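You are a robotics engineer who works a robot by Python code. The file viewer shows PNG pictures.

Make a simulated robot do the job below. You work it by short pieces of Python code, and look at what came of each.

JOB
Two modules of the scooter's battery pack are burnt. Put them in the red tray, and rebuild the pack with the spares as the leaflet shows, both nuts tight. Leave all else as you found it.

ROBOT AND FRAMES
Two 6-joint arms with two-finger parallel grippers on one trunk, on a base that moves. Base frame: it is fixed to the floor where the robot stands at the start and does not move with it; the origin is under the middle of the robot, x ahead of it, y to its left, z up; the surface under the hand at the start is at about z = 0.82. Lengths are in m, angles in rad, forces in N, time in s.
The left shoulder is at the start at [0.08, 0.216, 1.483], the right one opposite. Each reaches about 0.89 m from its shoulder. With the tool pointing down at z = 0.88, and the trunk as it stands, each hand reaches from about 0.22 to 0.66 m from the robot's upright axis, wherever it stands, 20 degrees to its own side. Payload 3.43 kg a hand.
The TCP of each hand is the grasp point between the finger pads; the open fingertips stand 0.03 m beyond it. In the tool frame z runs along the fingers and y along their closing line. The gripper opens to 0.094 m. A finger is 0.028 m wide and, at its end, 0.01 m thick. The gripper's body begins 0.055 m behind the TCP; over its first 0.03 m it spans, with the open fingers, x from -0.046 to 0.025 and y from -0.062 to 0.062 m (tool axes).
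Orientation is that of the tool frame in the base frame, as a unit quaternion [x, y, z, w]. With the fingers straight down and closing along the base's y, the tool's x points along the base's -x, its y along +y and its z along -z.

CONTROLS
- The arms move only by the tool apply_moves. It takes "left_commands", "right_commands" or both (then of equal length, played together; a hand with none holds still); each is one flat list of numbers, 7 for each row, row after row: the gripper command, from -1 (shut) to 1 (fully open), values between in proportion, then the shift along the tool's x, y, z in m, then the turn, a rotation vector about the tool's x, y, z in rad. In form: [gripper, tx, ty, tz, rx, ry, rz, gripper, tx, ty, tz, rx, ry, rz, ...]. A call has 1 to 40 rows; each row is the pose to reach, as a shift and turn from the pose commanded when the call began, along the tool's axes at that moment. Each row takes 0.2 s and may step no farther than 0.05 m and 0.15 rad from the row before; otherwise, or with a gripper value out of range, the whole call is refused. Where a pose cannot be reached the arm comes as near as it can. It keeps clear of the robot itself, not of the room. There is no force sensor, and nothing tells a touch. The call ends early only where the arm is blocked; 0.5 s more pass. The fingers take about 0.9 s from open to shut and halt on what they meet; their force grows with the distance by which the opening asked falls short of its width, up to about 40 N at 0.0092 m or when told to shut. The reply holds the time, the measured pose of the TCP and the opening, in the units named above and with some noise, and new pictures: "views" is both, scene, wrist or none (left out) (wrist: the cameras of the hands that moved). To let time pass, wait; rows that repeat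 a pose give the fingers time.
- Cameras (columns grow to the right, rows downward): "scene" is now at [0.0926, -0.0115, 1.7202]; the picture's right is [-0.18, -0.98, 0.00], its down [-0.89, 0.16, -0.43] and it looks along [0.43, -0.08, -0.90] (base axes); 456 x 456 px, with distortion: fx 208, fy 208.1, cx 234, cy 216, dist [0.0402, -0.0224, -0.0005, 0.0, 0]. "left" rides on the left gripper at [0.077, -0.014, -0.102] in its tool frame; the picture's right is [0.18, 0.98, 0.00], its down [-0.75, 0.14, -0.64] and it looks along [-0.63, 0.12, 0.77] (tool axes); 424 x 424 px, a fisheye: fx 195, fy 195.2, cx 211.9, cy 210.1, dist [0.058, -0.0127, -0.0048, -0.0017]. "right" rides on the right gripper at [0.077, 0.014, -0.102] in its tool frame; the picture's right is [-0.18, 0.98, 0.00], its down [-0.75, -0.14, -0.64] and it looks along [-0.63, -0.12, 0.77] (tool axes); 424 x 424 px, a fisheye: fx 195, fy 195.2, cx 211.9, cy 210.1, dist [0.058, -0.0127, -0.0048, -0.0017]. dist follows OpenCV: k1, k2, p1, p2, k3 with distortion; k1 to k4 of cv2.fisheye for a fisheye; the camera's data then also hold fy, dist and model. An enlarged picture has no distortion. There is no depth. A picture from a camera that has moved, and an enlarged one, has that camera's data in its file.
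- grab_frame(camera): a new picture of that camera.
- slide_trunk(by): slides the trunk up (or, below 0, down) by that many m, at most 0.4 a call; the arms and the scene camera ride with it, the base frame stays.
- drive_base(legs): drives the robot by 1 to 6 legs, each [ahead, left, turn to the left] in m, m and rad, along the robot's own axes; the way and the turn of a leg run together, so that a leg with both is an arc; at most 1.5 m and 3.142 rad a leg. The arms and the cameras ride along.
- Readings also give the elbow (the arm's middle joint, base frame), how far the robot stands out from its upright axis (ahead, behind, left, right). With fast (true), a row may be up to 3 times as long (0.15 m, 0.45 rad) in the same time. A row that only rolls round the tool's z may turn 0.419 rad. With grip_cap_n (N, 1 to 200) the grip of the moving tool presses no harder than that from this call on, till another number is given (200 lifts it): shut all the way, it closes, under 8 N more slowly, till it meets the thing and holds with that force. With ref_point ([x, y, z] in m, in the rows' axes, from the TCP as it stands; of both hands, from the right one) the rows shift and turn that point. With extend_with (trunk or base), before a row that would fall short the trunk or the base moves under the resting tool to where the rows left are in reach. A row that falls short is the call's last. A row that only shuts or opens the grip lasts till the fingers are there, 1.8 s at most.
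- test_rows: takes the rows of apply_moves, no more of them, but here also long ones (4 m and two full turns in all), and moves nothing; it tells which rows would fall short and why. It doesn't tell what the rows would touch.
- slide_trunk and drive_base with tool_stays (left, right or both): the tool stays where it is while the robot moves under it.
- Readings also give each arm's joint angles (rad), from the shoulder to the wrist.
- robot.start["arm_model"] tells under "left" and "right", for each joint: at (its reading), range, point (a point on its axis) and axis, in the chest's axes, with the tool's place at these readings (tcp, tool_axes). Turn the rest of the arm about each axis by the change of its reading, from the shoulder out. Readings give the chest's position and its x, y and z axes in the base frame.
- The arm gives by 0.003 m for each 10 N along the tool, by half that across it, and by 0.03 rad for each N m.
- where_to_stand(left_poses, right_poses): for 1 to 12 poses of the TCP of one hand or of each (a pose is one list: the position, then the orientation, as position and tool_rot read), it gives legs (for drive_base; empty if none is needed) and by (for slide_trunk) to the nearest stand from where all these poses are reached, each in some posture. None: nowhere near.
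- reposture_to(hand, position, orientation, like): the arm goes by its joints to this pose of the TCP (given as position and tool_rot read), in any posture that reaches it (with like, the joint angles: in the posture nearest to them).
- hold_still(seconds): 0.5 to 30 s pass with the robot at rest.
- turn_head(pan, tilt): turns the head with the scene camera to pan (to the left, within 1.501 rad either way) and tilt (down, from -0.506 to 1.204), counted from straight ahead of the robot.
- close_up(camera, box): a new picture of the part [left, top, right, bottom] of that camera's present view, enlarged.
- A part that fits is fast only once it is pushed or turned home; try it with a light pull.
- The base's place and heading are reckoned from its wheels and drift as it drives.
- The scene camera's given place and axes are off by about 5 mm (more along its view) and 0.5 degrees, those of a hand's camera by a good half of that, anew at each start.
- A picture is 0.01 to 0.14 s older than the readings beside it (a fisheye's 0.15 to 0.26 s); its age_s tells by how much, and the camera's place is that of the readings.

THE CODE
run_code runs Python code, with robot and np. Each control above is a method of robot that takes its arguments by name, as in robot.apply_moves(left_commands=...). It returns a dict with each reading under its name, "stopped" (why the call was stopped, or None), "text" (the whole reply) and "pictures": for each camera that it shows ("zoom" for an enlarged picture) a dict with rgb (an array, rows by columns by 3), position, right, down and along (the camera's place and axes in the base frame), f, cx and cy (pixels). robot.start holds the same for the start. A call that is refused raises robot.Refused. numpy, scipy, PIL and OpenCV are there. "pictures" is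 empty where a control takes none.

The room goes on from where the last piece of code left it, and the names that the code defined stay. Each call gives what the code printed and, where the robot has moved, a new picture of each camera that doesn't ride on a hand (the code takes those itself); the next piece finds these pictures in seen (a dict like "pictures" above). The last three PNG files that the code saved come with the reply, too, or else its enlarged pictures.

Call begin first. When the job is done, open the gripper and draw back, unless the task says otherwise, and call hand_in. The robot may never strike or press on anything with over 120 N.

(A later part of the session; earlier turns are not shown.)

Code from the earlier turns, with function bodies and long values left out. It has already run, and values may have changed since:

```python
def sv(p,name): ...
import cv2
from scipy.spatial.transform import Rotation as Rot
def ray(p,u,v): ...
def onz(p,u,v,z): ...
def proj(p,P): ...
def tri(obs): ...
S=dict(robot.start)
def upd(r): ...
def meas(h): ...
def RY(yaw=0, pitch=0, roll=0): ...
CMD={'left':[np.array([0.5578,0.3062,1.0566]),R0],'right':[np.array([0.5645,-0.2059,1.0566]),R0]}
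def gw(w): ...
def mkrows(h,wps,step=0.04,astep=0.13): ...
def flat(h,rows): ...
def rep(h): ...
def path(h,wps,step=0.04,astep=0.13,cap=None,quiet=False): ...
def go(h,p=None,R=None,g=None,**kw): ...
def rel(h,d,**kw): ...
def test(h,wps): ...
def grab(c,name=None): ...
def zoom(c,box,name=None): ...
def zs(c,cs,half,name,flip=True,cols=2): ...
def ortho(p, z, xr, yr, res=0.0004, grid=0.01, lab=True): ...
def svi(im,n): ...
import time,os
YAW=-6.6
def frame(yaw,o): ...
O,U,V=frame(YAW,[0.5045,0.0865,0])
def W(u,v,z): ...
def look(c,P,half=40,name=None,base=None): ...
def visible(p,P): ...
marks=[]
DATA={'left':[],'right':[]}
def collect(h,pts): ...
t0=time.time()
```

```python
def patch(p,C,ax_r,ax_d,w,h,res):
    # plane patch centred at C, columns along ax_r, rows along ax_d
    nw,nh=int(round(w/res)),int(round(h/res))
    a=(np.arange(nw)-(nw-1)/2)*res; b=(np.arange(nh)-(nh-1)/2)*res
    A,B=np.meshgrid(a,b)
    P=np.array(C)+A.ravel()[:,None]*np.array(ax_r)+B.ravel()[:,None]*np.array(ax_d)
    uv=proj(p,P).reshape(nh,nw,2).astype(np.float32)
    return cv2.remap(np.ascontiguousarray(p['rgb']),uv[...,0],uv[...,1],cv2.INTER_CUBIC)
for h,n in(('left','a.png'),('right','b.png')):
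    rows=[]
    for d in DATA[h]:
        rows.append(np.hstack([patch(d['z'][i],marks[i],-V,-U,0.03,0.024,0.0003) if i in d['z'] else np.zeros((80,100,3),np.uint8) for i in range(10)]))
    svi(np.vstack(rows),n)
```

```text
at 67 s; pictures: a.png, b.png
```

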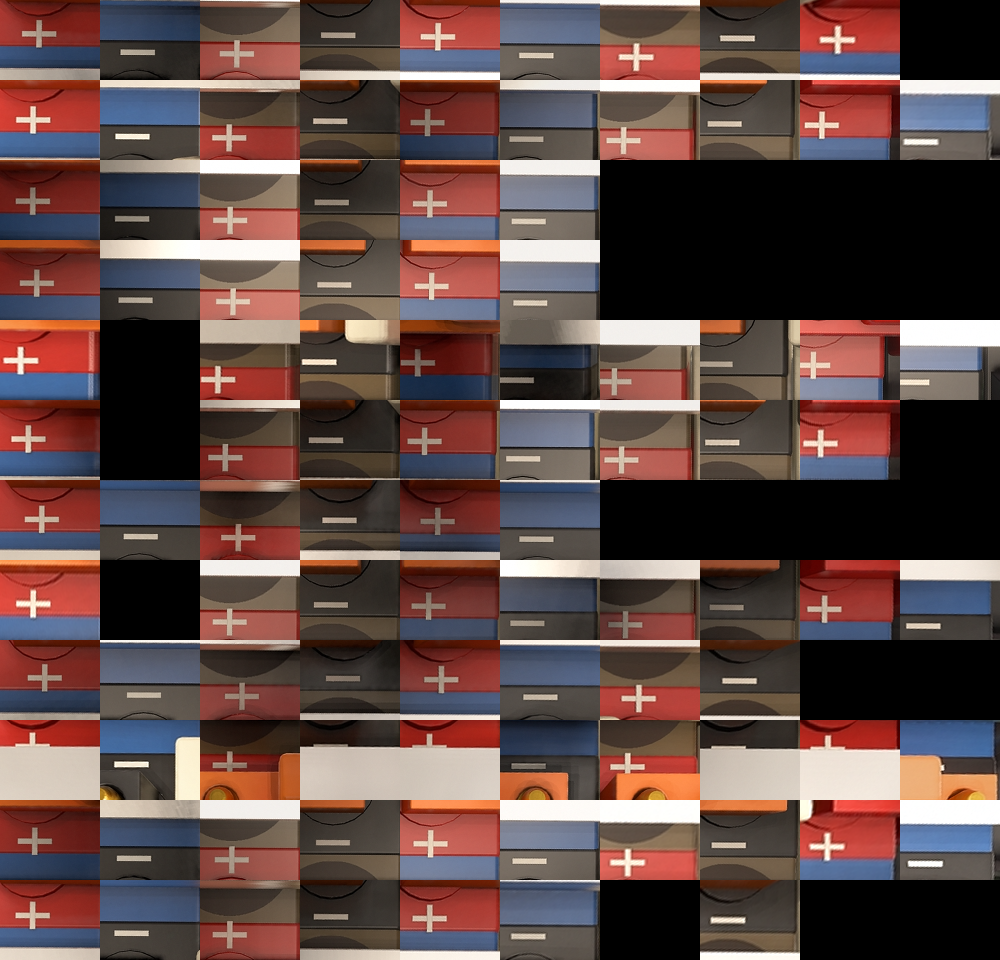

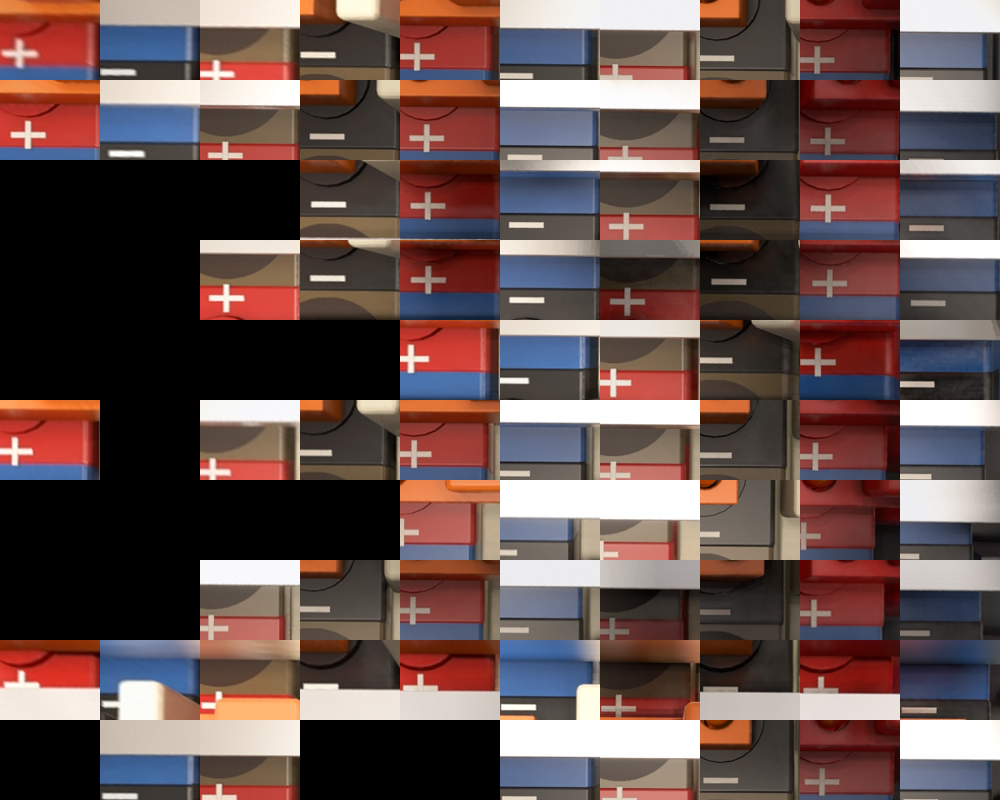

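```python
def tmpl(plus,res):
    k=8; nw,nh=int(round(0.0135/res)),int(round((0.0105 if plus else 0.005)/res))
    a=(np.arange(nw*k)-(nw*k-1)/2)*res/k; b=(np.arange(nh*k)-(nh*k-1)/2)*res/k
    A,B=np.meshgrid(a,b)
    m=(abs(A)<0.0051)&(abs(B)<0.0008)
    if plus: m|=(abs(A)<0.0009)&(abs(B)<0.0041)
    return cv2.GaussianBlur(cv2.resize(m.astype(np.float32),(nw,nh),interpolation=cv2.INTER_AREA),(0,0),0.8)
def subpix(r):
    _,mx,_,(x,y)=cv2.minMaxLoc(r)
    if 0<x<r.shape[1]-1 and 0<y<r.shape[0]-1:
        dx=0.5*(r[y,x-1]-r[y,x+1])/(r[y,x-1]-2*r[y,x]+r[y,x+1]); dy=0.5*(r[y-1,x]-r[y+1,x])/(r[y-1,x]-2*r[y,x]+r[y+1,x])
        return x+dx,y+dy,mx
    return x,y,0
def findmark(p,C,plus,ar=None,ad=None,w=0.04,h=0.032):
    ar=-V if ar is None else ar; ad=-U if ad is None else ad
    res=0.0002; im=patch(p,C,ar,ad,w,h,res)[...,1].astype(np.float32); t=tmpl(plus,res)
    x,y,mx=subpix(cv2.matchTemplate(im,t,cv2.TM_CCOEFF_NORMED))
    x+=(t.shape[1]-1)/2-(im.shape[1]-1)/2; y+=(t.shape[0]-1)/2-(im.shape[0]-1)/2
    P=C+ar*x*res+ad*y*res
    return proj(p,P)[0],mx,P
OBS=[]
for h in DATA:
    for k,d in enumerate(DATA[h]):
        sc_=[]
        for i,p in d['z'].items():
            uv,mx,P=findmark(p,marks[i]+V*0.007-U*0.003,i%2==0)
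            sc_.append(round(mx,2))
            if mx>0.85: OBS.append((h,k,i,np.array([(uv[0]-p['cx'])/p['f'],(uv[1]-p['cy'])/p['f'],1.])))
        print(h,k,sc_)
from scipy.optimize import least_squares
def camR(p): return Rot.from_matrix(np.stack([p['right'],p['down'],p['along']],1))
NOM={'left':(np.array([0.077,-0.014,-0.102]),),'right':(np.array([0.077,0.014,-0.102]),)}
for h in DATA:
    rs=Rot.concatenate([d['tcp'][1].inv()*camR(d['f']) for d in DATA[h]])
    NOM[h]=(NOM[h][0],rs.mean())
def basepose(h,d,mode):
    # tool pose by different sources
    if mode=='tcp': return d['tcp']
    if mode=='cmd': return d['cmd']
    Rt=camR(d['f'])*NOM[h][1].inv(); return d['f']['position']-Rt.apply(NOM[h][0]),Rt
def BA(mode,sp=0.001,sr=0.002,so=0.0005,verbose=True):
    keys=[(h,k) for h in DATA for k in range(len(DATA[h]))]; ki={k:i for i,k in enumerate(keys)}
    bp=[basepose(h,DATA[h][k],mode) for h,k in keys]
    bP=np.array([b[0] for b in bp]); bR=Rot.concatenate([b[1] for b in bp]); hi=np.array([0 if h=='left' else 1 for h,k in keys])
    ov=np.array([ki[(o[0],o[1])] for o in OBS]); om=np.array([o[2] for o in OBS]); od=np.array([o[3]/np.linalg.norm(o[3]) for o in OBS])
    nP=np.array([NOM['left'][0],NOM['right'][0]]); nR=Rot.concatenate([NOM['left'][1],NOM['right'][1]])
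    def un(x): return x[:12].reshape(2,6),x[12:42].reshape(10,3),x[42:].reshape(-1,6)
    def f(x):
        he,M,dv=un(x)
        Rt=Rot.from_rotvec(dv[:,3:])*bR; Pt=bP+dv[:,:3]
        Pc=Pt+Rt.apply((nP+he[:,:3])[hi]); Rc=Rt*(Rot.from_rotvec(he[:,3:])*nR)[hi]
        c=Rc[ov].inv().apply(M[om]-Pc[ov]); c/=np.linalg.norm(c,axis=1)[:,None]
        return np.concatenate([((c-od)/so).ravel(),(dv[:,:3]/sp).ravel(),(dv[:,3:]/sr).ravel(),(he[:,:3]/0.004).ravel(),(he[:,3:]/0.008).ravel()])
    x0=np.concatenate([np.zeros(12),np.array(marks).ravel(),np.zeros(6*len(keys))])
    s_=least_squares(f,x0,loss='soft_l1',f_scale=2,x_scale=0.001)
    he,M,dv=un(s_.x)
    print(mode,'cost',round(s_.cost,1),'obs rms mrad',np.sqrt(np.mean(s_.fun[:3*len(OBS)]**2))*so*1000,'pose rms',np.sqrt((dv**2).mean(0))*1000)
    if verbose: print(he*1000)
    return he,M,dv
res_={m:BA(m) for m in('tcp','cmd','cam')}
```

```text
left 0 [0.93, 0.97, 0.89, 0.96, 0.94, 0.97, 0.96, 0.98, 0.96]
left 1 [0.96, 0.97, 0.96, 0.97, 0.95, 0.97, 0.9, 0.96, 0.95, 0.97]
left 2 [0.94, 0.98, 0.89, 0.98, 0.92, 0.98]
left 3 [0.93, 0.98, 0.84, 0.98, 0.9, 0.98]
left 4 [0.96, 0.96, 0.98, 0.93, 0.98, 0.89, 0.98, 0.9, 0.98]
left 5 [0.94, 0.95, 0.98, 0.96, 0.97, 0.91, 0.97, 0.95]
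left 6 [0.95, 0.97, 0.94, 0.98, 0.9, 0.97]
left 7 [0.96, 0.88, 0.98, 0.9, 0.96, 0.89, 0.96, 0.95, 0.98]
left 8 [0.96, 0.98, 0.92, 0.95, 0.92, 0.97, 0.96, 0.99]
left 9 [0.41, 0.98, 0.66, 0.45, 0.35, 0.72, 0.79, 0.42, 0.37, 0]
left 10 [0.95, 0.98, 0.89, 0.96, 0.93, 0.97, 0.97, 0.96, 0.95, 0.98]
left 11 [0.94, 0.97, 0.93, 0.97, 0.94, 0.98, 0.98]
right 0 [0.91, 0.97, 0.95, 0.98, 0.96, 0.98, 0.91, 0.99, 0.95, 0.99]
right 1 [0.96, 0.97, 0.97, 0.98, 0.96, 0.98, 0.89, 0.97, 0.89, 0.98]
right 2 [0.98, 0.93, 0.99, 0.93, 0.96, 0.95, 0.98]
right 3 [0.96, 0.99, 0.93, 0.99, 0.96, 0.97, 0.91, 0.97]
right 4 [0.95, 0.97, 0.96, 0.98, 0.93, 0.96]
right 5 [0.94, 0.95, 0.98, 0.96, 0.99, 0.87, 0.97, 0.93, 0.97]
right 6 [0.94, 0.98, 0.89, 0.99, 0.92, 0.99]
right 7 [0.92, 0.98, 0.9, 0.99, 0.93, 0.97, 0.94, 0.98]
right 8 [0.44, 0.49, 0.55, 0.52, 0.39, 0.98, 0.71, 0.49, 0.34, 0.97]
right 9 [0.98, 0.97, 0.99, 0.85, 0.98, 0.9, 0.98]
tcp cost 25.3 obs rms mrad 0.1066442816473996 pose rms [0.5973 0.478  0.3835 0.5037 0.3092 1.3356]
[[ 0.0474 -0.7075 -0.4056 -0.9469  2.2409 -0.492 ]
 [-4.0048  0.155   4.3305 -4.9461 -0.4184 -2.0452]]
cmd cost 34.3 obs rms mrad 0.11173039684727634 pose rms [0.664  0.3806 0.6945 0.7297 0.2831 1.9372]
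[[ 0.2081  0.252  -2.0603  1.0955  1.9801 -0.6611]
 [-3.8196  0.6219  2.8759 -3.7657  0.6309 -0.9012]]
cam cost 22.7 obs rms mrad 0.10304992642036115 pose rms [0.5203 0.5196 0.62   0.4181 0.2598 0.7064]
[[-0.0316  0.1586 -0.9696 -0.7119  1.8775  1.6549]
 [-4.8197 -0.5189  1.9223 -5.0727 -0.3857  0.1089]]
at 67 s; pictures: none, as the robot has not moved
```

```python
def avgpose(L):
    return np.mean([l[0] for l in L],0),Rot.concatenate([l[1] for l in L]).mean()
_bp=basepose
def basepose(h,d,mode):
    if '+' in mode: return avgpose([_bp(h,d,m) for m in mode.split('+')])
    return _bp(h,d,mode)
for m in('tcp+cam','tcp+cmd','cam+cmd','tcp+cam+cmd'): res_[m]=BA(m)
he,M,dv=res_['tcp+cam+cmd']; print(M)
HE={'left':he[0].copy(),'right':he[1].copy()}
def toolcam(h,p):
    # the picture with its camera given in the tool frame
    q=dict(p); Rm=(Rot.from_rotvec(HE[h][3:])*NOM[h][1]).as_matrix()
    q['position']=NOM[h][0]+HE[h][:3]; q['right'],q['down'],q['along']=Rm[:,0],Rm[:,1],Rm[:,2]
    return q
FT={}
for h,n in(('left','a.png'),('right','b.png')):
    f=toolcam(h,grab(h)); ims=[]
    for sg in(-1,1):
        u,v=proj(f,[0.0,sg*0.047,0.018])[0]
        z=toolcam(h,zoom(h,[u-36,v-36,u+36,v+36])); FT[h,sg]=z; im=z['rgb'].copy()
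        for P in([0.014,sg*0.047,0.03],[-0.014,sg*0.047,0.03],[0.014,sg*0.057,0.03],[0.014,sg*0.047,0.0],[-0.014,sg*0.047,0.0]):
            a_=proj(z,P)[0]; cv2.circle(im,(int(round(a_[0])),int(round(a_[1]))),2,(0,255,0),-1)
        ims.append(im)
    svi(np.hstack(ims),n)
```

```text
tcp+cam cost 17.2 obs rms mrad 0.10281824579655865 pose rms [0.4373 0.3294 0.2732 0.4095 0.2266 0.7165]
[[-0.0058 -0.2678 -0.7093 -0.84    2.0746  0.5437]
 [-4.4222 -0.1839  3.1269 -5.0235 -0.345  -0.993 ]]
tcp+cmd cost 22.8 obs rms mrad 0.10504184688737983 pose rms [0.5222 0.3251 0.3823 0.4684 0.2208 1.3822]
[[ 0.1253 -0.2317 -1.2522  0.066   2.1193 -0.6544]
 [-3.9107  0.3814  3.5998 -4.3728  0.0968 -1.5236]]
cam+cmd cost 20.9 obs rms mrad 0.1045318431185272 pose rms [0.4775 0.3454 0.4531 0.487  0.2371 1.0509]
[[ 0.1015  0.1976 -1.5494  0.181   1.9436  0.4332]
 [-4.328   0.0488  2.4049 -4.419   0.1537 -0.4749]]
tcp+cam+cmd cost 17.8 obs rms mrad 0.10304642361287904 pose rms [0.4352 0.2762 0.2796 0.4115 0.2049 0.9485]
[[ 0.0741 -0.101  -1.169  -0.2022  2.0504  0.085 ]
 [-4.224   0.0814  3.0526 -4.611  -0.0215 -1.0106]]
[[ 0.5389  0.2028  0.9114]
 [ 0.4903  0.2087  0.9114]
 [ 0.4835  0.1531  0.9116]
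 [ 0.5321  0.1472  0.9115]
 [ 0.5252  0.0916  0.9116]
 [ 0.4766  0.0976  0.9116]
 [ 0.4698  0.0421  0.9118]
 [ 0.5184  0.036   0.9116]
 [ 0.5115 -0.0195  0.9117]
 [ 0.4629 -0.0135  0.9117]]
at 67 s; pictures: a.png, b.png
```

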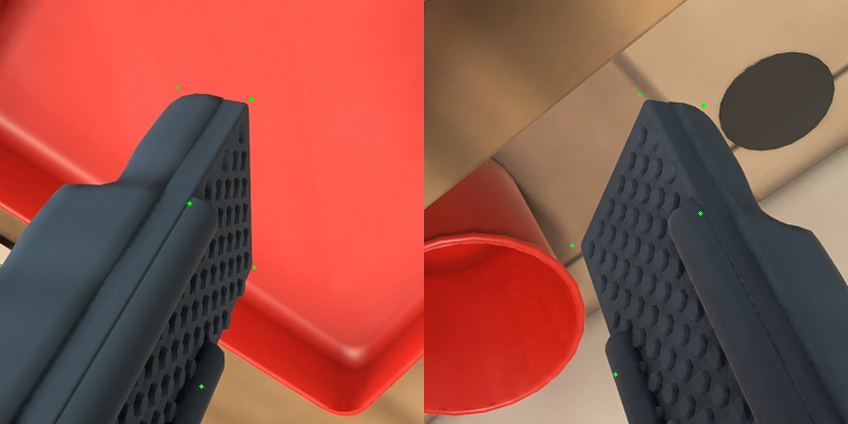

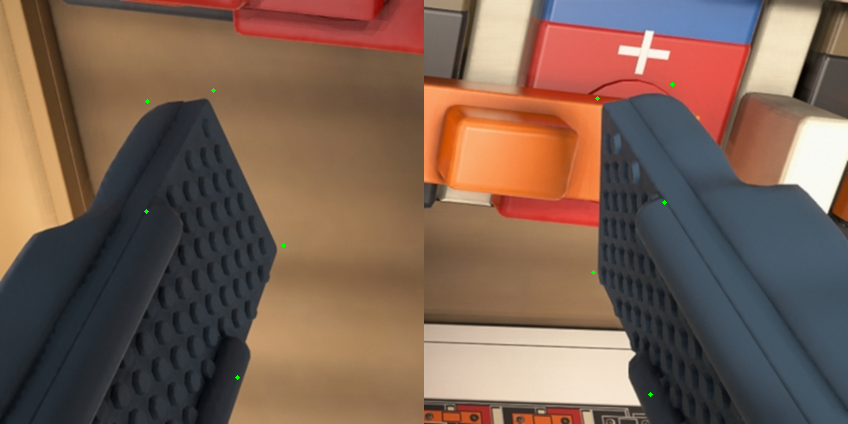

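```python
MK=M.copy()
ctr=MK.mean(0); 
vv=(MK[0]+MK[1]-MK[8]-MK[9]); YAW=-np.degrees(np.arctan2(vv[0],vv[1]))
O,U,V=frame(YAW,[ctr[0],ctr[1],0]); Z=np.array([0,0,1.]); ZT=ctr[2]
def toP(P): P=np.array(P); return np.stack([(P-O)@U,(P-O)@V,P[...,2]],-1)
print(YAW,O,toP(MK))
def setcam(h,p,pose):
    q=dict(p); Pt,Rt=pose
    Rm=(Rt*Rot.from_rotvec(HE[h][3:])*NOM[h][1]).as_matrix()
    q['position']=Pt+Rt.apply(NOM[h][0]+HE[h][:3]); q['right'],q['down'],q['along']=Rm[:,0],Rm[:,1],Rm[:,2]
    q['tool']=(Pt,Rt); q['hand']=h
    return q
keys=[(h,k) for h in DATA for k in range(len(DATA[h]))]
for (h,k),d6 in zip(keys,dv):
    d=DATA[h][k]; b=basepose(h,d,'tcp+cam+cmd'); pose=(b[0]+d6[:3],Rot.from_rotvec(d6[3:])*b[1])
    d['F']=setcam(h,d['f'],pose); d['Z']={i:setcam(h,p,pose) for i,p in d['z'].items()}
def cur(h):
    f=grab(h); d=dict(f=f,tcp=meas(h),cmd=CMD[h])
    return setcam(h,f,basepose(h,d,'tcp+cam'))
def snap(f,P,half=36):
    h=f['hand']; return setcam(h,look(h,P,half,base=f),f['tool'])
def locate(f,idx=range(10),verbose=True,maxn=6):
    # refine the tool pose against the marks on the modules
    h=f['hand']; ob=[]
    cand=[i for i in idx if visible(f,MK[i])]
    cand.sort(key=lambda i:np.linalg.norm(MK[i]-f['position']))
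    for i in cand:
        if len(ob)>=maxn: break
        p=snap(f,MK[i],36); uv,mx,P=findmark(p,MK[i],i%2==0,w=0.022,h=0.018)
        if mx>0.85:
            d=np.array([(uv[0]-p['cx'])/p['f'],(uv[1]-p['cy'])/p['f'],1.]); ob.append((i,d/np.linalg.norm(d)))
    if not ob: print('no marks'); return f
    P0,Rr=f['tool']; om=MK[[o[0] for o in ob]]; od=np.array([o[1] for o in ob])
    def fn(x):
        q=setcam(h,{},(P0+x[:3],Rot.from_rotvec(x[3:])*Rr)); c=camR(q).inv().apply(om-q['position']); c/=np.linalg.norm(c,axis=1)[:,None]
        return np.concatenate([((c-od)/0.0004).ravel(),x[:3]/0.0007,x[3:]/0.0012])
    s_=least_squares(fn,np.zeros(6),x_scale=0.001,loss='soft_l1',f_scale=2); x=s_.x
    pose=(P0+x[:3],Rot.from_rotvec(x[3:])*Rr)
    if verbose: print('located by',[o[0] for o in ob],'cost %.1f'%s_.cost,'corr',np.round(x*1000,1),'true-cmd (u,v,z)',np.round((toP(pose[0])-toP(CMD[h][0]))*1000,1),'rot',np.round((pose[1]*CMD[h][1].inv()).as_rotvec()*1000,1))
    return setcam(h,f,pose)
def gpatch(p,u,v,z,w,h,res=0.0002,grid=0.005,mode='top'):
    # mode top: plane at height z, up=+u, left=+v ; front: plane at u, up=z, left=+v ; side: plane at v, up=z, left=+u
    if mode=='top': ar,ad,c0,r0=-V,-U,v,u
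    elif mode=='front': ar,ad,c0,r0=-V,-Z,v,z
    else: ar,ad,c0,r0=-U,-Z,u,z
    im=patch(p,W(u,v,z),ar,ad,w,h,res); H,Wd=im.shape[:2]; ov=im.copy(); tx=[]
    k=1 if grid/res>=36 else 2
    for i in range(int(np.ceil((c0-w/2)/grid)),int(np.floor((c0+w/2)/grid))+1):
        c=int(round((c0-i*grid)/res+(Wd-1)/2)); cv2.line(ov,(c,0),(c,H),(0,255,255),1)
        if i%k==0: tx.append(('%d'%round(i*grid*1000),(c-10,10)))
    for i in range(int(np.ceil((r0-h/2)/grid)),int(np.floor((r0+h/2)/grid))+1):
        r_=int(round((r0-i*grid)/res+(H-1)/2)); cv2.line(ov,(0,r_),(Wd,r_),(0,255,255),1)
        if i%k==0: tx.append(('%d'%round(i*grid*1000),(1,r_+4)))
    im=cv2.addWeighted(im,0.72,ov,0.28,0)
    for t,o in tx: cv2.putText(im,t,o,0,0.38,(0,255,0),1)
    return im
def RP(yaw=0,pitch=0,roll=0):
    return Rot.from_euler('z',YAW,degrees=True)*RY(yaw,pitch,roll)
go('right',W(0.06,-0.15,1.02),RP(0))
f=locate(cur('right')); NR1=snap(f,W(0,-0.155,0.94),45); fR1=f
go('right',W(-0.03,-0.15,1.0),RP(0,-35))
f=locate(cur('right')); NR2=snap(f,W(0,-0.155,0.93),45); fR2=f
svi(np.hstack([NR1['rgb'],NR2['rgb']]),'a.png')
svi(np.hstack([gpatch(NR1,0,-0.155,0.955,0.08,0.08),gpatch(NR2,0,-0.155,0.93,0.08,0.08,mode='front')]),'b.png')
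sv(f,'c.png')
```

```text
-7.029479721506881 [0.5009 0.0946 0.    ] [[ 0.0245  0.112   0.9114]
 [-0.0245  0.1119  0.9114]
 [-0.0245  0.056   0.9116]
 [ 0.0245  0.056   0.9115]
 [ 0.0245 -0.      0.9116]
 [-0.0245 -0.      0.9116]
 [-0.0245 -0.056   0.9118]
 [ 0.0245 -0.056   0.9116]
 [ 0.0245 -0.1119  0.9117]
 [-0.0245 -0.1119  0.9117]]
right pos [ 0.542  -0.0615  1.0188] err(mm) [-0.1  0.1 -1.2] rerr [ 0.004 -0.002  0.001] w 0.094 t 67.9
located by [9, 8, 6, 7, 5, 4] cost 3.0 corr [-0.4  0.9  1.1  0.6  0.5 -0. ] true-cmd (u,v,z) [-0.6  0.9 -0.6] rot [ 5.3 -1.2  1.9]
right pos [ 0.4537 -0.0504  0.9999] err(mm) [ 0.9  0.2 -0.1] rerr [ 0.001 -0.004 -0.003] w 0.094 t 69.4
no marks
at 69 s; pictures: scene, a.png, b.png, c.png
```

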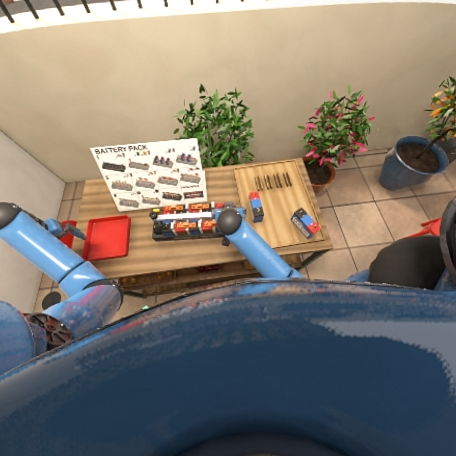

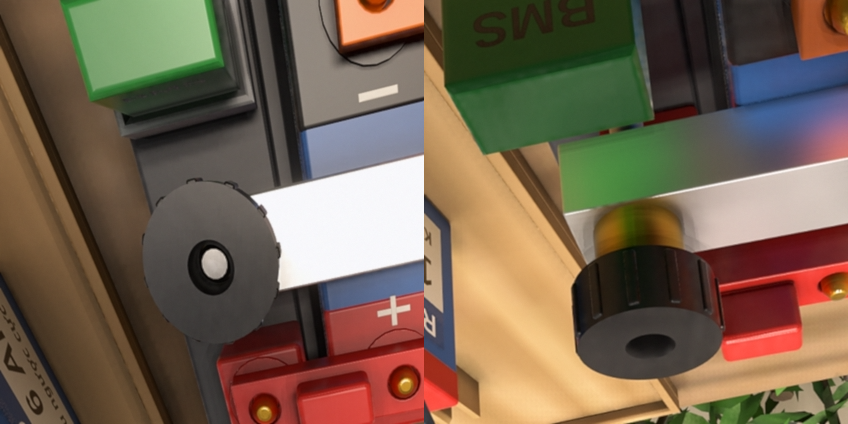

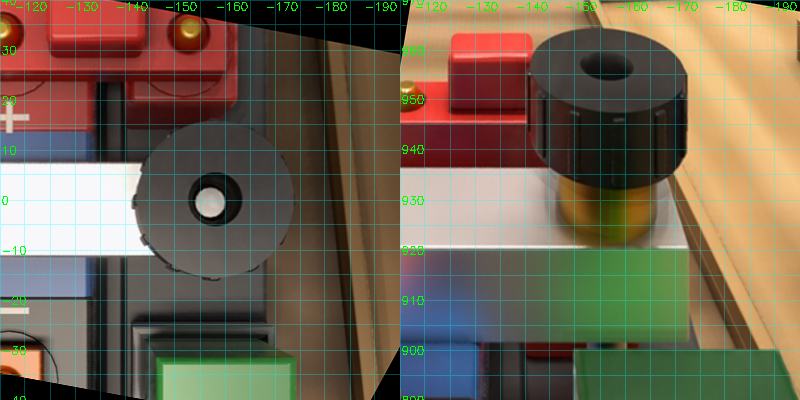

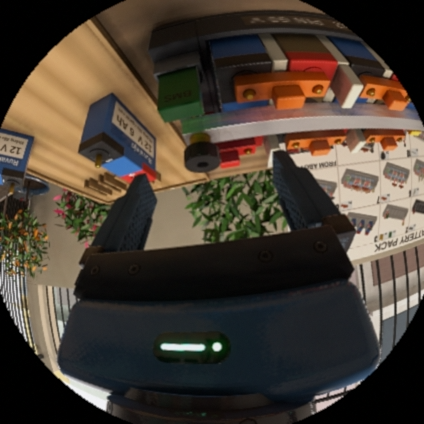

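```python
X,e=tri([(NR1,212,267),(NR2,226,346)]); print(toP(X),e)
go('right',W(-0.06,-0.07,0.99),RP(0,-35))
f=cur('right'); A1=snap(f,W(-0.05,-0.08,0.92),50); A2=snap(f,W(-0.05,-0.03,0.92),50); A3=snap(f,W(-0.06,-0.06,0.87),60)
go('right',W(0.04,-0.07,1.0),RP(0,0))
f=locate(cur('right')); B1=snap(f,W(-0.044,-0.08,0.92),55); B2=snap(f,W(-0.044,-0.03,0.92),50)
svi(np.hstack([A1['rgb'],A2['rgb'],A3['rgb']]),'a.png')
svi(np.hstack([B1['rgb'],B2['rgb']]),'b.png')
svi(np.vstack([gpatch(A1,-0.054,-0.07,0.92,0.14,0.07,0.00015,mode='front'),gpatch(B1,-0.044,-0.07,0.923,0.14,0.06,0.00015)]),'c.png')
```

```text
[-0.0001 -0.1569  0.9569] [0.0006, 0.0006]
right pos [0.4342 0.033  0.9911] err(mm) [1.4 0.5 1.1] rerr [ 0.001 -0.004 -0.003] w 0.094 t 70.5
right pos [0.5342 0.0207 0.9991] err(mm) [ 2.1  0.5 -0.9] rerr [ 0.002 -0.002  0.001] w 0.094 t 72.1
located by [6, 5, 7, 9, 4, 8] cost 1.9 corr [-0.  -0.5  0.4 -0.3  0.4  0. ] true-cmd (u,v,z) [ 1.6  0.7 -1.5] rot [ 1.1 -1.3  0.9]
at 72 s; pictures: scene, a.png, b.png, c.png
```

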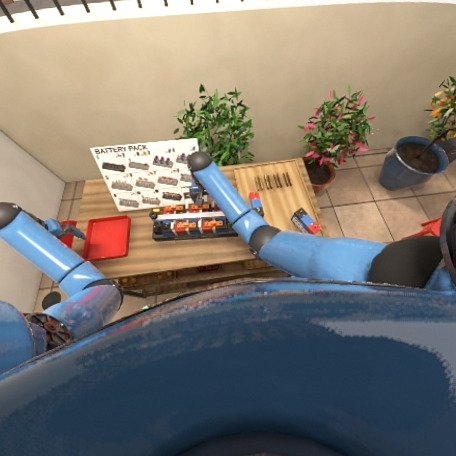

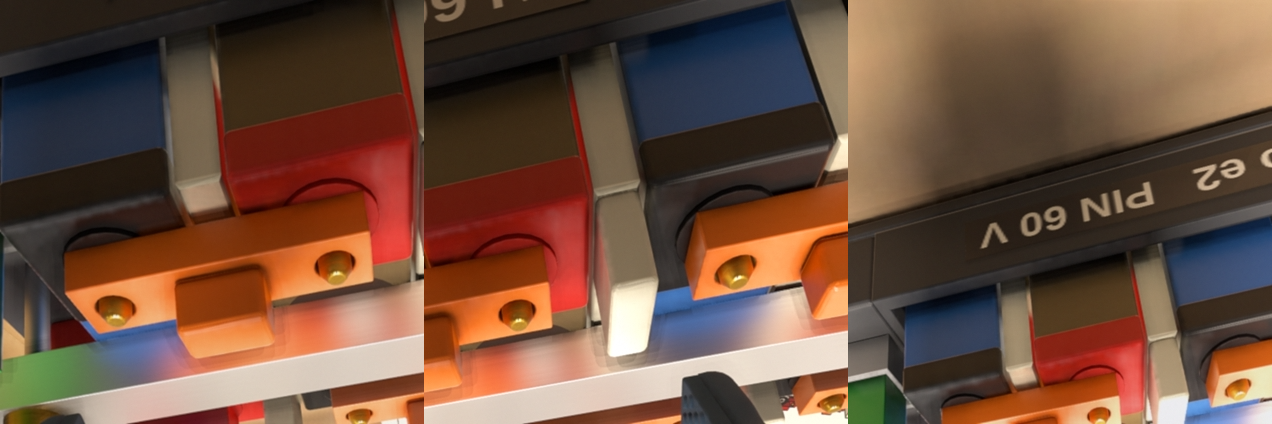

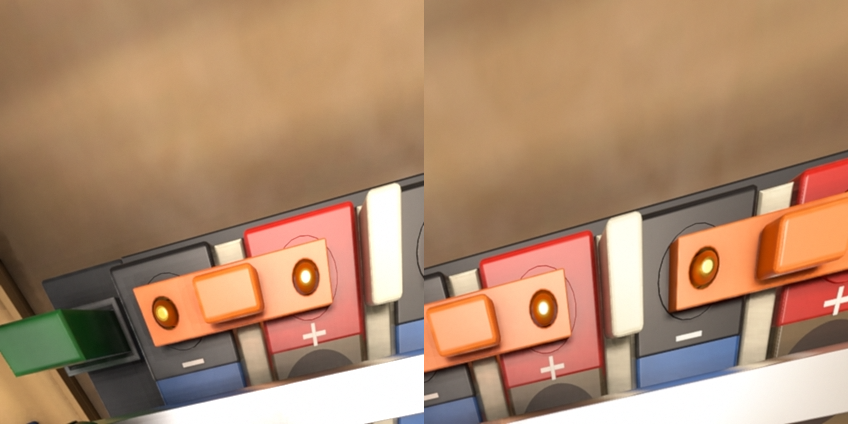

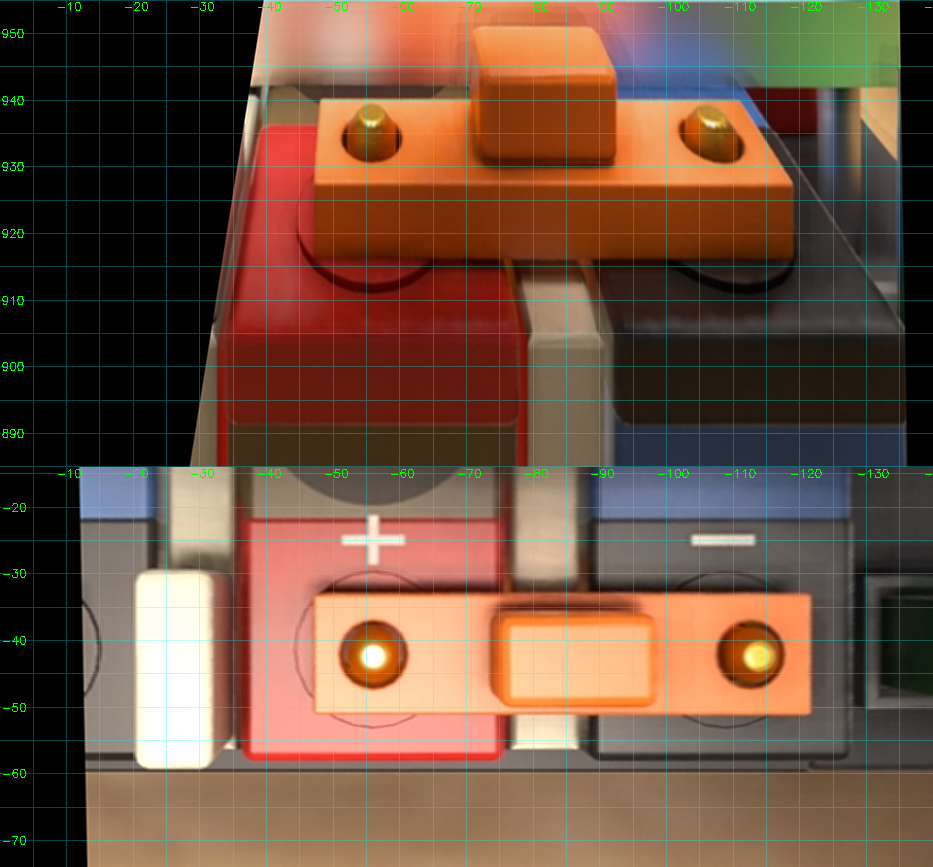

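```python
for nm,o in dict(tabfar=[(A2,205,352),(B2,205,334)],tabnear=[(A2,208,284),(B2,202,215)],studtip=[(A1,338,272),(B1,306,276)],linkcorner=[(A1,373,283),(B1,331,303)],linkc2=[(A1,371,229),(B1,327,239)],handle=[(A1,234,351),(B1,228,317)]).items():
    X,e=tri(o); print(nm,toP(X),e)
path('right',[(W(0.04,-0.07,1.03),None,None),([0.56,-0.20,1.03],RY(0),None)])
T1=cur('right')
go('right',[0.62,-0.30,1.03],RY(0)); T2=cur('right'); T2z=[snap(T2,[0.66,-0.27,0.84],45),snap(T2,[0.66,-0.37,0.84],45)]
svi(np.hstack([T1['rgb'],T2['rgb']]),'a.png')
svi(np.hstack([t['rgb'] for t in T2z]),'b.png')
svi(ortho(T2,0.83,(0.36,0.80),(-0.52,-0.10),0.0005,0.02),'c.png')
```

```text
tabfar [-0.0296 -0.0274  0.9348] [0.0002, 0.0002]
tabnear [-0.0569 -0.028   0.9352] [0.0007, 0.0007]
studtip [-0.0422 -0.0555  0.9273] [0.0002, 0.0002]
linkcorner [-0.0331 -0.0474  0.9256] [0.0003, 0.0003]
linkc2 [-0.0504 -0.0465  0.924 ] [0.0, 0.0]
handle [-0.0359 -0.0846  0.9394] [0.0008, 0.0008]
right pos [ 0.5598 -0.2003  1.0308] err(mm) [-0.2 -0.3  0.8] rerr [ 0.002  0.002 -0.   ] w 0.094 t 74.1
right pos [ 0.6217 -0.301   1.0292] err(mm) [ 1.7 -1.  -0.8] rerr [0.002 0.002 0.   ] w 0.094 t 75.3
at 75 s; pictures: scene, a.png, b.png, c.png
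```

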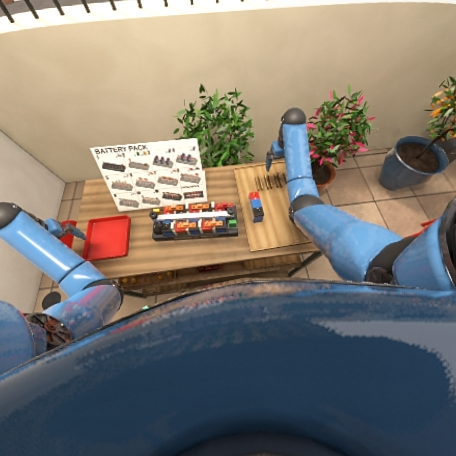

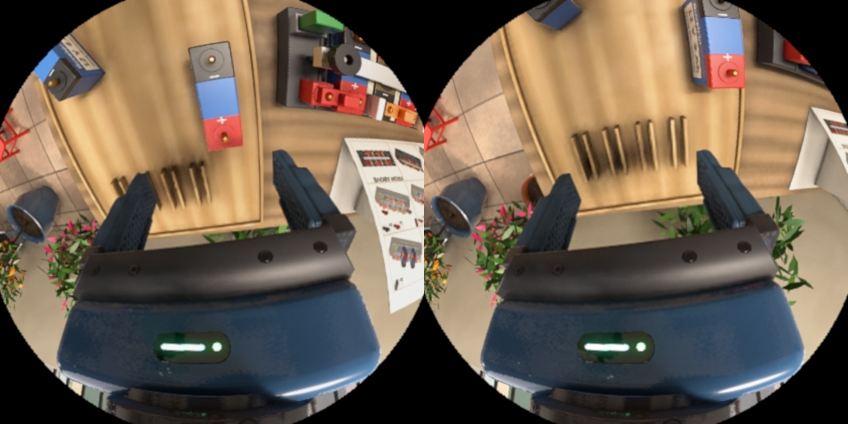

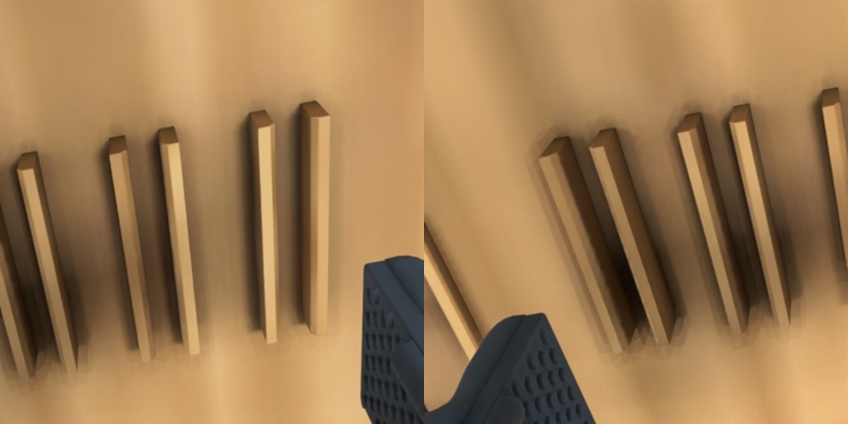

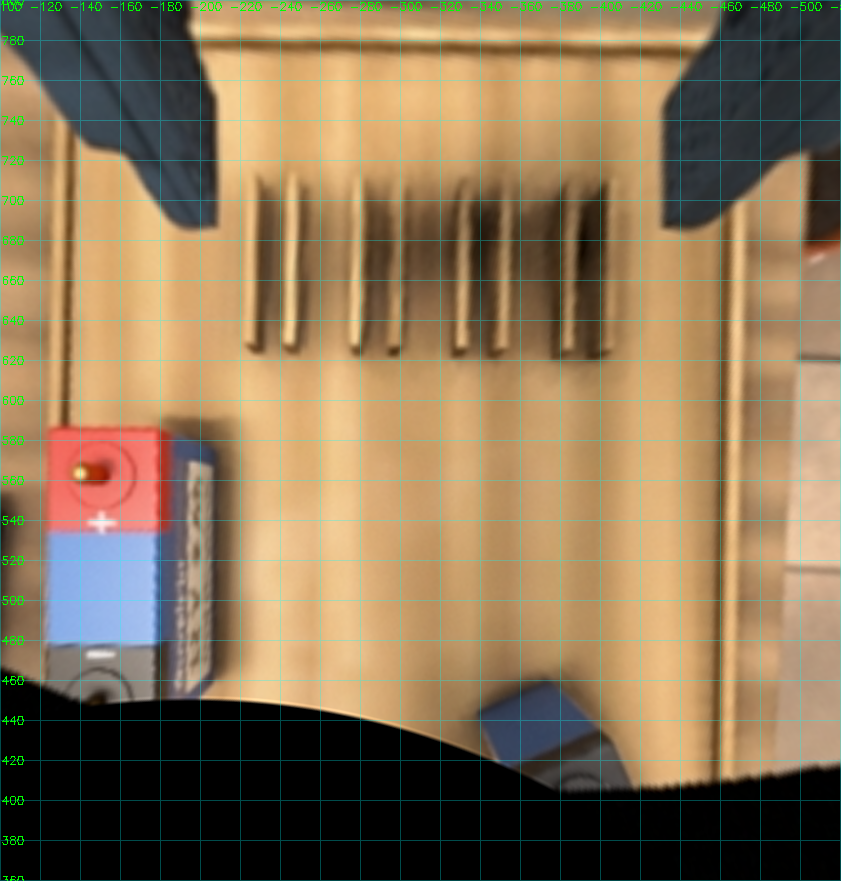

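```python
for o in ([(NR1,91,97),(NR2,52,152)],[(NR1,221,63),(NR2,228,122)]):
    X,e=tri(o); print('BMS',toP(X),e)
path('right',[([0.56,-0.20,1.03],RY(0),None),(W(0.04,-0.07,1.01),RP(0),None)])
def chk(h,n=4):
    f=locate(cur(h),maxn=n,verbose=False); P,Rr=f['tool']
    print('true-cmd',np.round((toP(P)-toP(CMD[h][0]))*1000,2),np.round((Rr*CMD[h][1].inv()).as_rotvec()*1000,1),'| read-true',np.round((toP(meas(h)[0])-toP(P))*1000,2),'chest',S['chest position'][2]); return f
chk('right')
upd(robot.hold_still(seconds=1.5)); chk('right')
for d in([0,0.0005,0],[0,0.0005,0],[0,-0.001,0],[0.001,0,0],[-0.001,0,0],[0,0,-0.002],[0,0,-0.01],[0,0,0.012]):
    rel('right',U*d[0]+V*d[1]+Z*d[2],quiet=True); print(d,end=' '); chk('right')
for a_ in(30,60,30,0,-30):
    go('right',None,RP(a_),quiet=True); print(a_,end=' '); chk('right')
```

```text
BMS [-0.0346 -0.179   0.9317] [0.0001, 0.0001]
BMS [-0.0344 -0.1475  0.933 ] [0.0007, 0.0007]
right pos [0.5325 0.0223 1.0097] err(mm) [ 0.4  2.1 -0.3] rerr [ 0.002 -0.002  0.001] w 0.094 t 77.7
true-cmd [-0.5   2.94 -1.16] [ 1.6 -2.6  0.5] | read-true [ 0.69 -0.84  0.86] chest 1.4816
true-cmd [-0.25  1.78 -1.06] [ 1.9 -2.6  1.3] | read-true [0.55 0.23 0.76] chest 1.4816
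[0, 0.0005, 0] true-cmd [-0.25  1.4  -1.  ] [ 1.8 -2.4  1.1] | read-true [0.63 0.32 0.3 ] chest 1.4816
[0, 0.0005, 0] true-cmd [-0.06  1.05 -1.25] [ 1.9 -2.6  1.2] | read-true [ 1.47 -0.    1.05] chest 1.4816
[0, -0.001, 0] true-cmd [ 0.22  2.22 -0.7 ] [ 0.9 -2.6  1. ] | read-true [ 0.08 -1.01 -0.4 ] chest 1.4816
[0.001, 0, 0] true-cmd [-0.27  1.3  -1.37] [ 2.9 -1.9  1.2] | read-true [ 1.21 -0.3   0.97] chest 1.4816
[-0.001, 0, 0] true-cmd [ 0.99  1.58 -0.96] [ 1.7 -1.9  1.4] | read-true [ 0.54 -0.53  0.06] chest 1.4816
[0, 0, -0.002] true-cmd [0.04 0.79 0.34] [ 2.7 -1.4  1.1] | read-true [ 0.45 -0.37 -0.54] chest 1.4816
[0, 0, -0.01] true-cmd [0.11 0.4  2.01] [ 2.1 -0.1  1.1] | read-true [ 0.12 -0.32 -2.61] chest 1.4816
[0, 0, 0.012] true-cmd [ 0.39 -0.16 -4.08] [ 2.4 -2.4  1. ] | read-true [ 0.75 -0.55  3.58] chest 1.4834
30 true-cmd [ 0.97  0.31 -0.8 ] [ 2.3  0.9 -9.6] | read-true [-0.09 -0.55  0.1 ] chest 1.4834
60 true-cmd [ 0.56  0.5  -0.72] [  4.4   2.8 -19.1] | read-true [1.21 0.18 0.02] chest 1.4834
30 true-cmd [ 0.42 -0.05 -1.03] [ 3.5  1.5 20.9] | read-true [1.5  0.34 0.33] chest 1.4834
0 true-cmd [ 0.78  0.67 -1.07] [ 2.6  0.3 12.4] | read-true [1.   0.82 1.97] chest 1.4834
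-30 true-cmd [ 1.43  0.38 -0.95] [ 0.9  0.3 20.9] | read-true [ 1.72 -1.04  0.05] chest 1.4834
at 87 s; pictures: scene, 440_zoom.png, 441_zoom.png, 442_zoom.png
```

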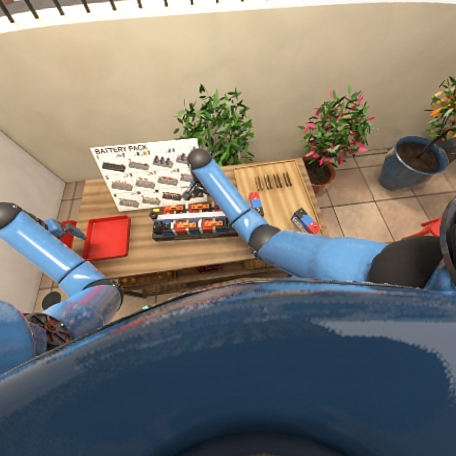

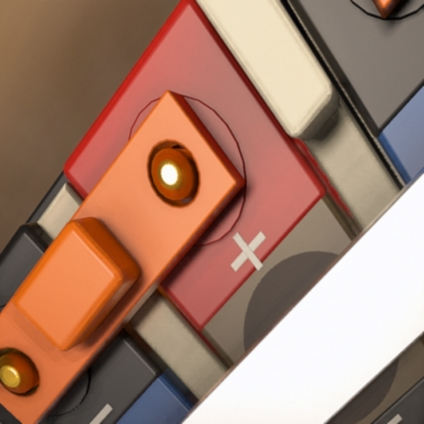

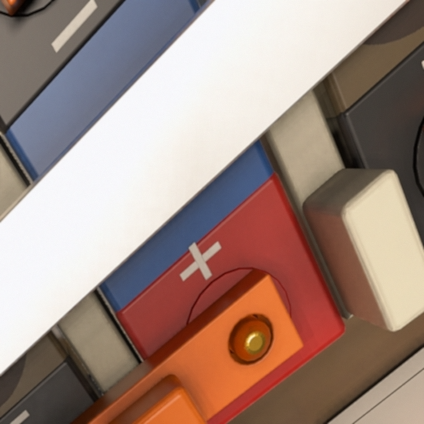

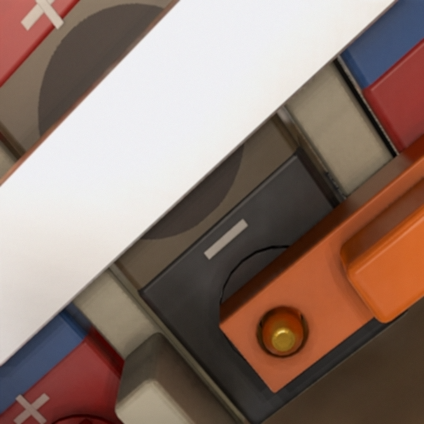

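```python
def wait(t=0.7): upd(robot.hold_still(seconds=t))
_cur=cur
def cur(h,t=0.7):
    if t: wait(t)
    return _cur(h)
def tpatch(p,zt,w,h,x0=0,y0=0,res=0.00015,grid=0.005):
    # plane z=zt of the tool frame; up=-x(tool), left=+y(tool)
    Pt,Rt=p['tool']; Mx=Rt.as_matrix(); C=Pt+Mx@np.array([x0,y0,zt])
    im=patch(p,C,-Mx[:,1],Mx[:,0],w,h,res); H,Wd=im.shape[:2]; ov=im.copy(); tx=[]
    k=1 if grid/res>=30 else 2
    for i in range(int(np.ceil((y0-w/2)/grid)),int(np.floor((y0+w/2)/grid))+1):
        c=int(round((y0-i*grid)/res+(Wd-1)/2)); cv2.line(ov,(c,0),(c,H),(255,0,255) if i==0 else (0,255,255),1)
        if i%k==0: tx.append(('%d'%round(i*grid*1000),(c-7,10)))
    for i in range(int(np.ceil((x0-h/2)/grid)),int(np.floor((x0+h/2)/grid))+1):
        r_=int(round((i*grid-x0)/res+(H-1)/2)); cv2.line(ov,(0,r_),(Wd,r_),(255,0,255) if i==0 else (0,255,255),1)
        if i%k==0: tx.append(('%d'%round(i*grid*1000),(1,r_+4)))
    im=cv2.addWeighted(im,0.65,ov,0.35,0)
    for t,o in tx: cv2.putText(im,t,o,0,0.38,(0,255,0),1)
    return im
def yawpath(p0,p1,y0,y1,g=None,dy=20):
    n=max(1,int(np.ceil(abs(y1-y0)/dy)))
    return [(np.array(p0)+(np.array(p1)-np.array(p0))*i/n,RP(y0+(y1-y0)*i/n),g) for i in range(1,n+1)]
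NUT={'right':(0.0,-0.1562),'left':(0.0,0.1562)}
go('right',W(0,-0.1562,1.0),RP(-30),gw(0.046))
wp=yawpath(W(0,-0.1562,1.0),W(0,-0.1562,1.0),-30,-135)
test('right',wp+yawpath(W(0,-0.1562,0.972),W(0,-0.1562,0.975),-135,185))
path('right',wp)
f=locate(cur('right')); z=snap(f,W(0,-0.156,0.957),40)
svi(np.hstack([f['rgb'],z['rgb']]),'a.png'); svi(tpatch(z,f['tool'][0][2]-0.957,0.07,0.05),'b.png'); print(S['right_joint angles'])
```

```text
right pos [ 0.4817 -0.0619  0.9997] err(mm) [-0.1 -1.5 -0.3] rerr [ 0.006 -0.006 -0.003] w 0.0454 t 88.3
right hand would fall short: row 21, 22 (row 21: joint 6 at its end (1 is at the shoulder); short by 0.001 m and 0.873 rad; another posture of the arm reaches the last pose; with extend_with the robot looks for a place from which the rows are in reach)
right pos [ 0.4818 -0.0607  0.9983] err(mm) [-0.  -0.3 -1.7] rerr [-0.002 -0.001  0.002] w 0.0454 t 91.1
located by [7, 9, 6, 4, 5] cost 3.6 corr [ 0.6  0.9 -0.1 -0.4  0.5 -1.3] true-cmd (u,v,z) [ 0.7  0.1 -0.8] rot [-2.1 -0.1 -0.3]
[-0.368, 0.229, 0.0, 1.669, -0.002, -1.897, 2.847]
at 92 s; pictures: scene, a.png, b.png
```

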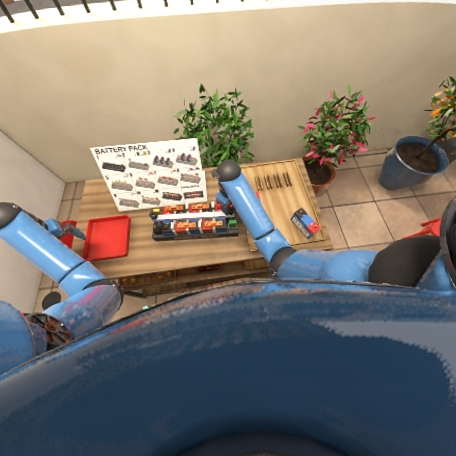

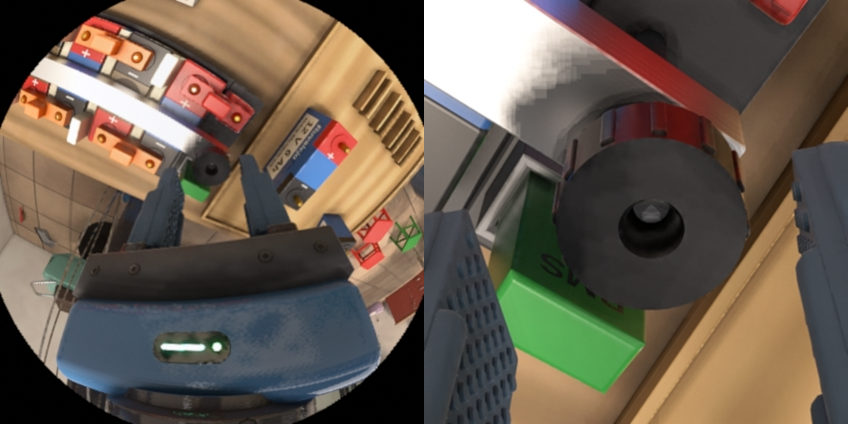

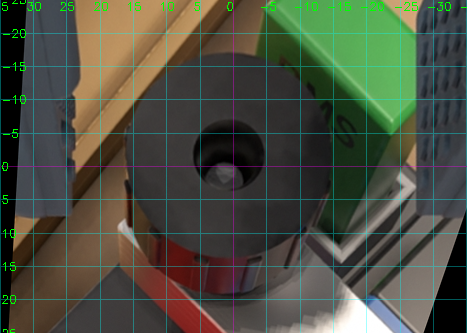

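```python
NUT={'right':(0.0,-0.157),'left':(0.0,0.157)}
h='right'; nu,nv=NUT[h]
go(h,W(nu,nv,0.9725),step=0.01)
f=locate(cur(h),maxn=4); z0=snap(f,W(nu,nv,0.957),40)
go(h,g=-1,cap=35)
f=locate(cur(h),maxn=4); z1=snap(f,W(nu,nv,0.957),40)
path(h,yawpath(W(nu,nv,0.9725),W(nu,nv,0.9731),-135,-45,dy=10))
f=locate(cur(h),maxn=4); z2=snap(f,W(nu,nv,0.957),40)
svi(np.hstack([z0['rgb'],z1['rgb'],z2['rgb']]),'a.png')
svi(np.hstack([tpatch(z,z['tool'][0][2]-0.9585,0.05,0.05) for z in(z0,z1,z2)]),'b.png')
```

```text
right pos [ 0.4816 -0.0617  0.97  ] err(mm) [-0.1 -0.5 -2.5] rerr [-0.001  0.002  0.002] w 0.0454 t 92.8
located by [7, 6, 4, 5] cost 2.4 corr [-0.3  0.1  1.1  0.3  0.7 -0.4] true-cmd (u,v,z) [ 0.2 -0.3 -1.5] rot [-1.3 -0.3  1. ]
right pos [ 0.482  -0.062   0.9721] err(mm) [ 0.3 -0.8 -0.4] rerr [-0.002 -0.001 -0.001] w 0.0301 t 94.7
located by [7, 6, 4, 5] cost 1.1 corr [0.5 0.2 0.3 0.2 0.2 0.2] true-cmd (u,v,z) [ 0.7 -0.3 -1. ] rot [-1.6 -0.4 -0.2]
right pos [ 0.4814 -0.0616  0.9715] err(mm) [-0.3 -0.4 -1.6] rerr [ 0.001 -0.003 -0.003] w 0.03 t 99.4
located by [9, 6, 8, 7] cost 1.5 corr [ 0.1  0.3  0.7 -0.2 -0.2  0.2] true-cmd (u,v,z) [-0.5 -0.1 -1. ] rot [ 0.9 -0.9  0.3]
at 100 s; pictures: scene, a.png, b.png
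```

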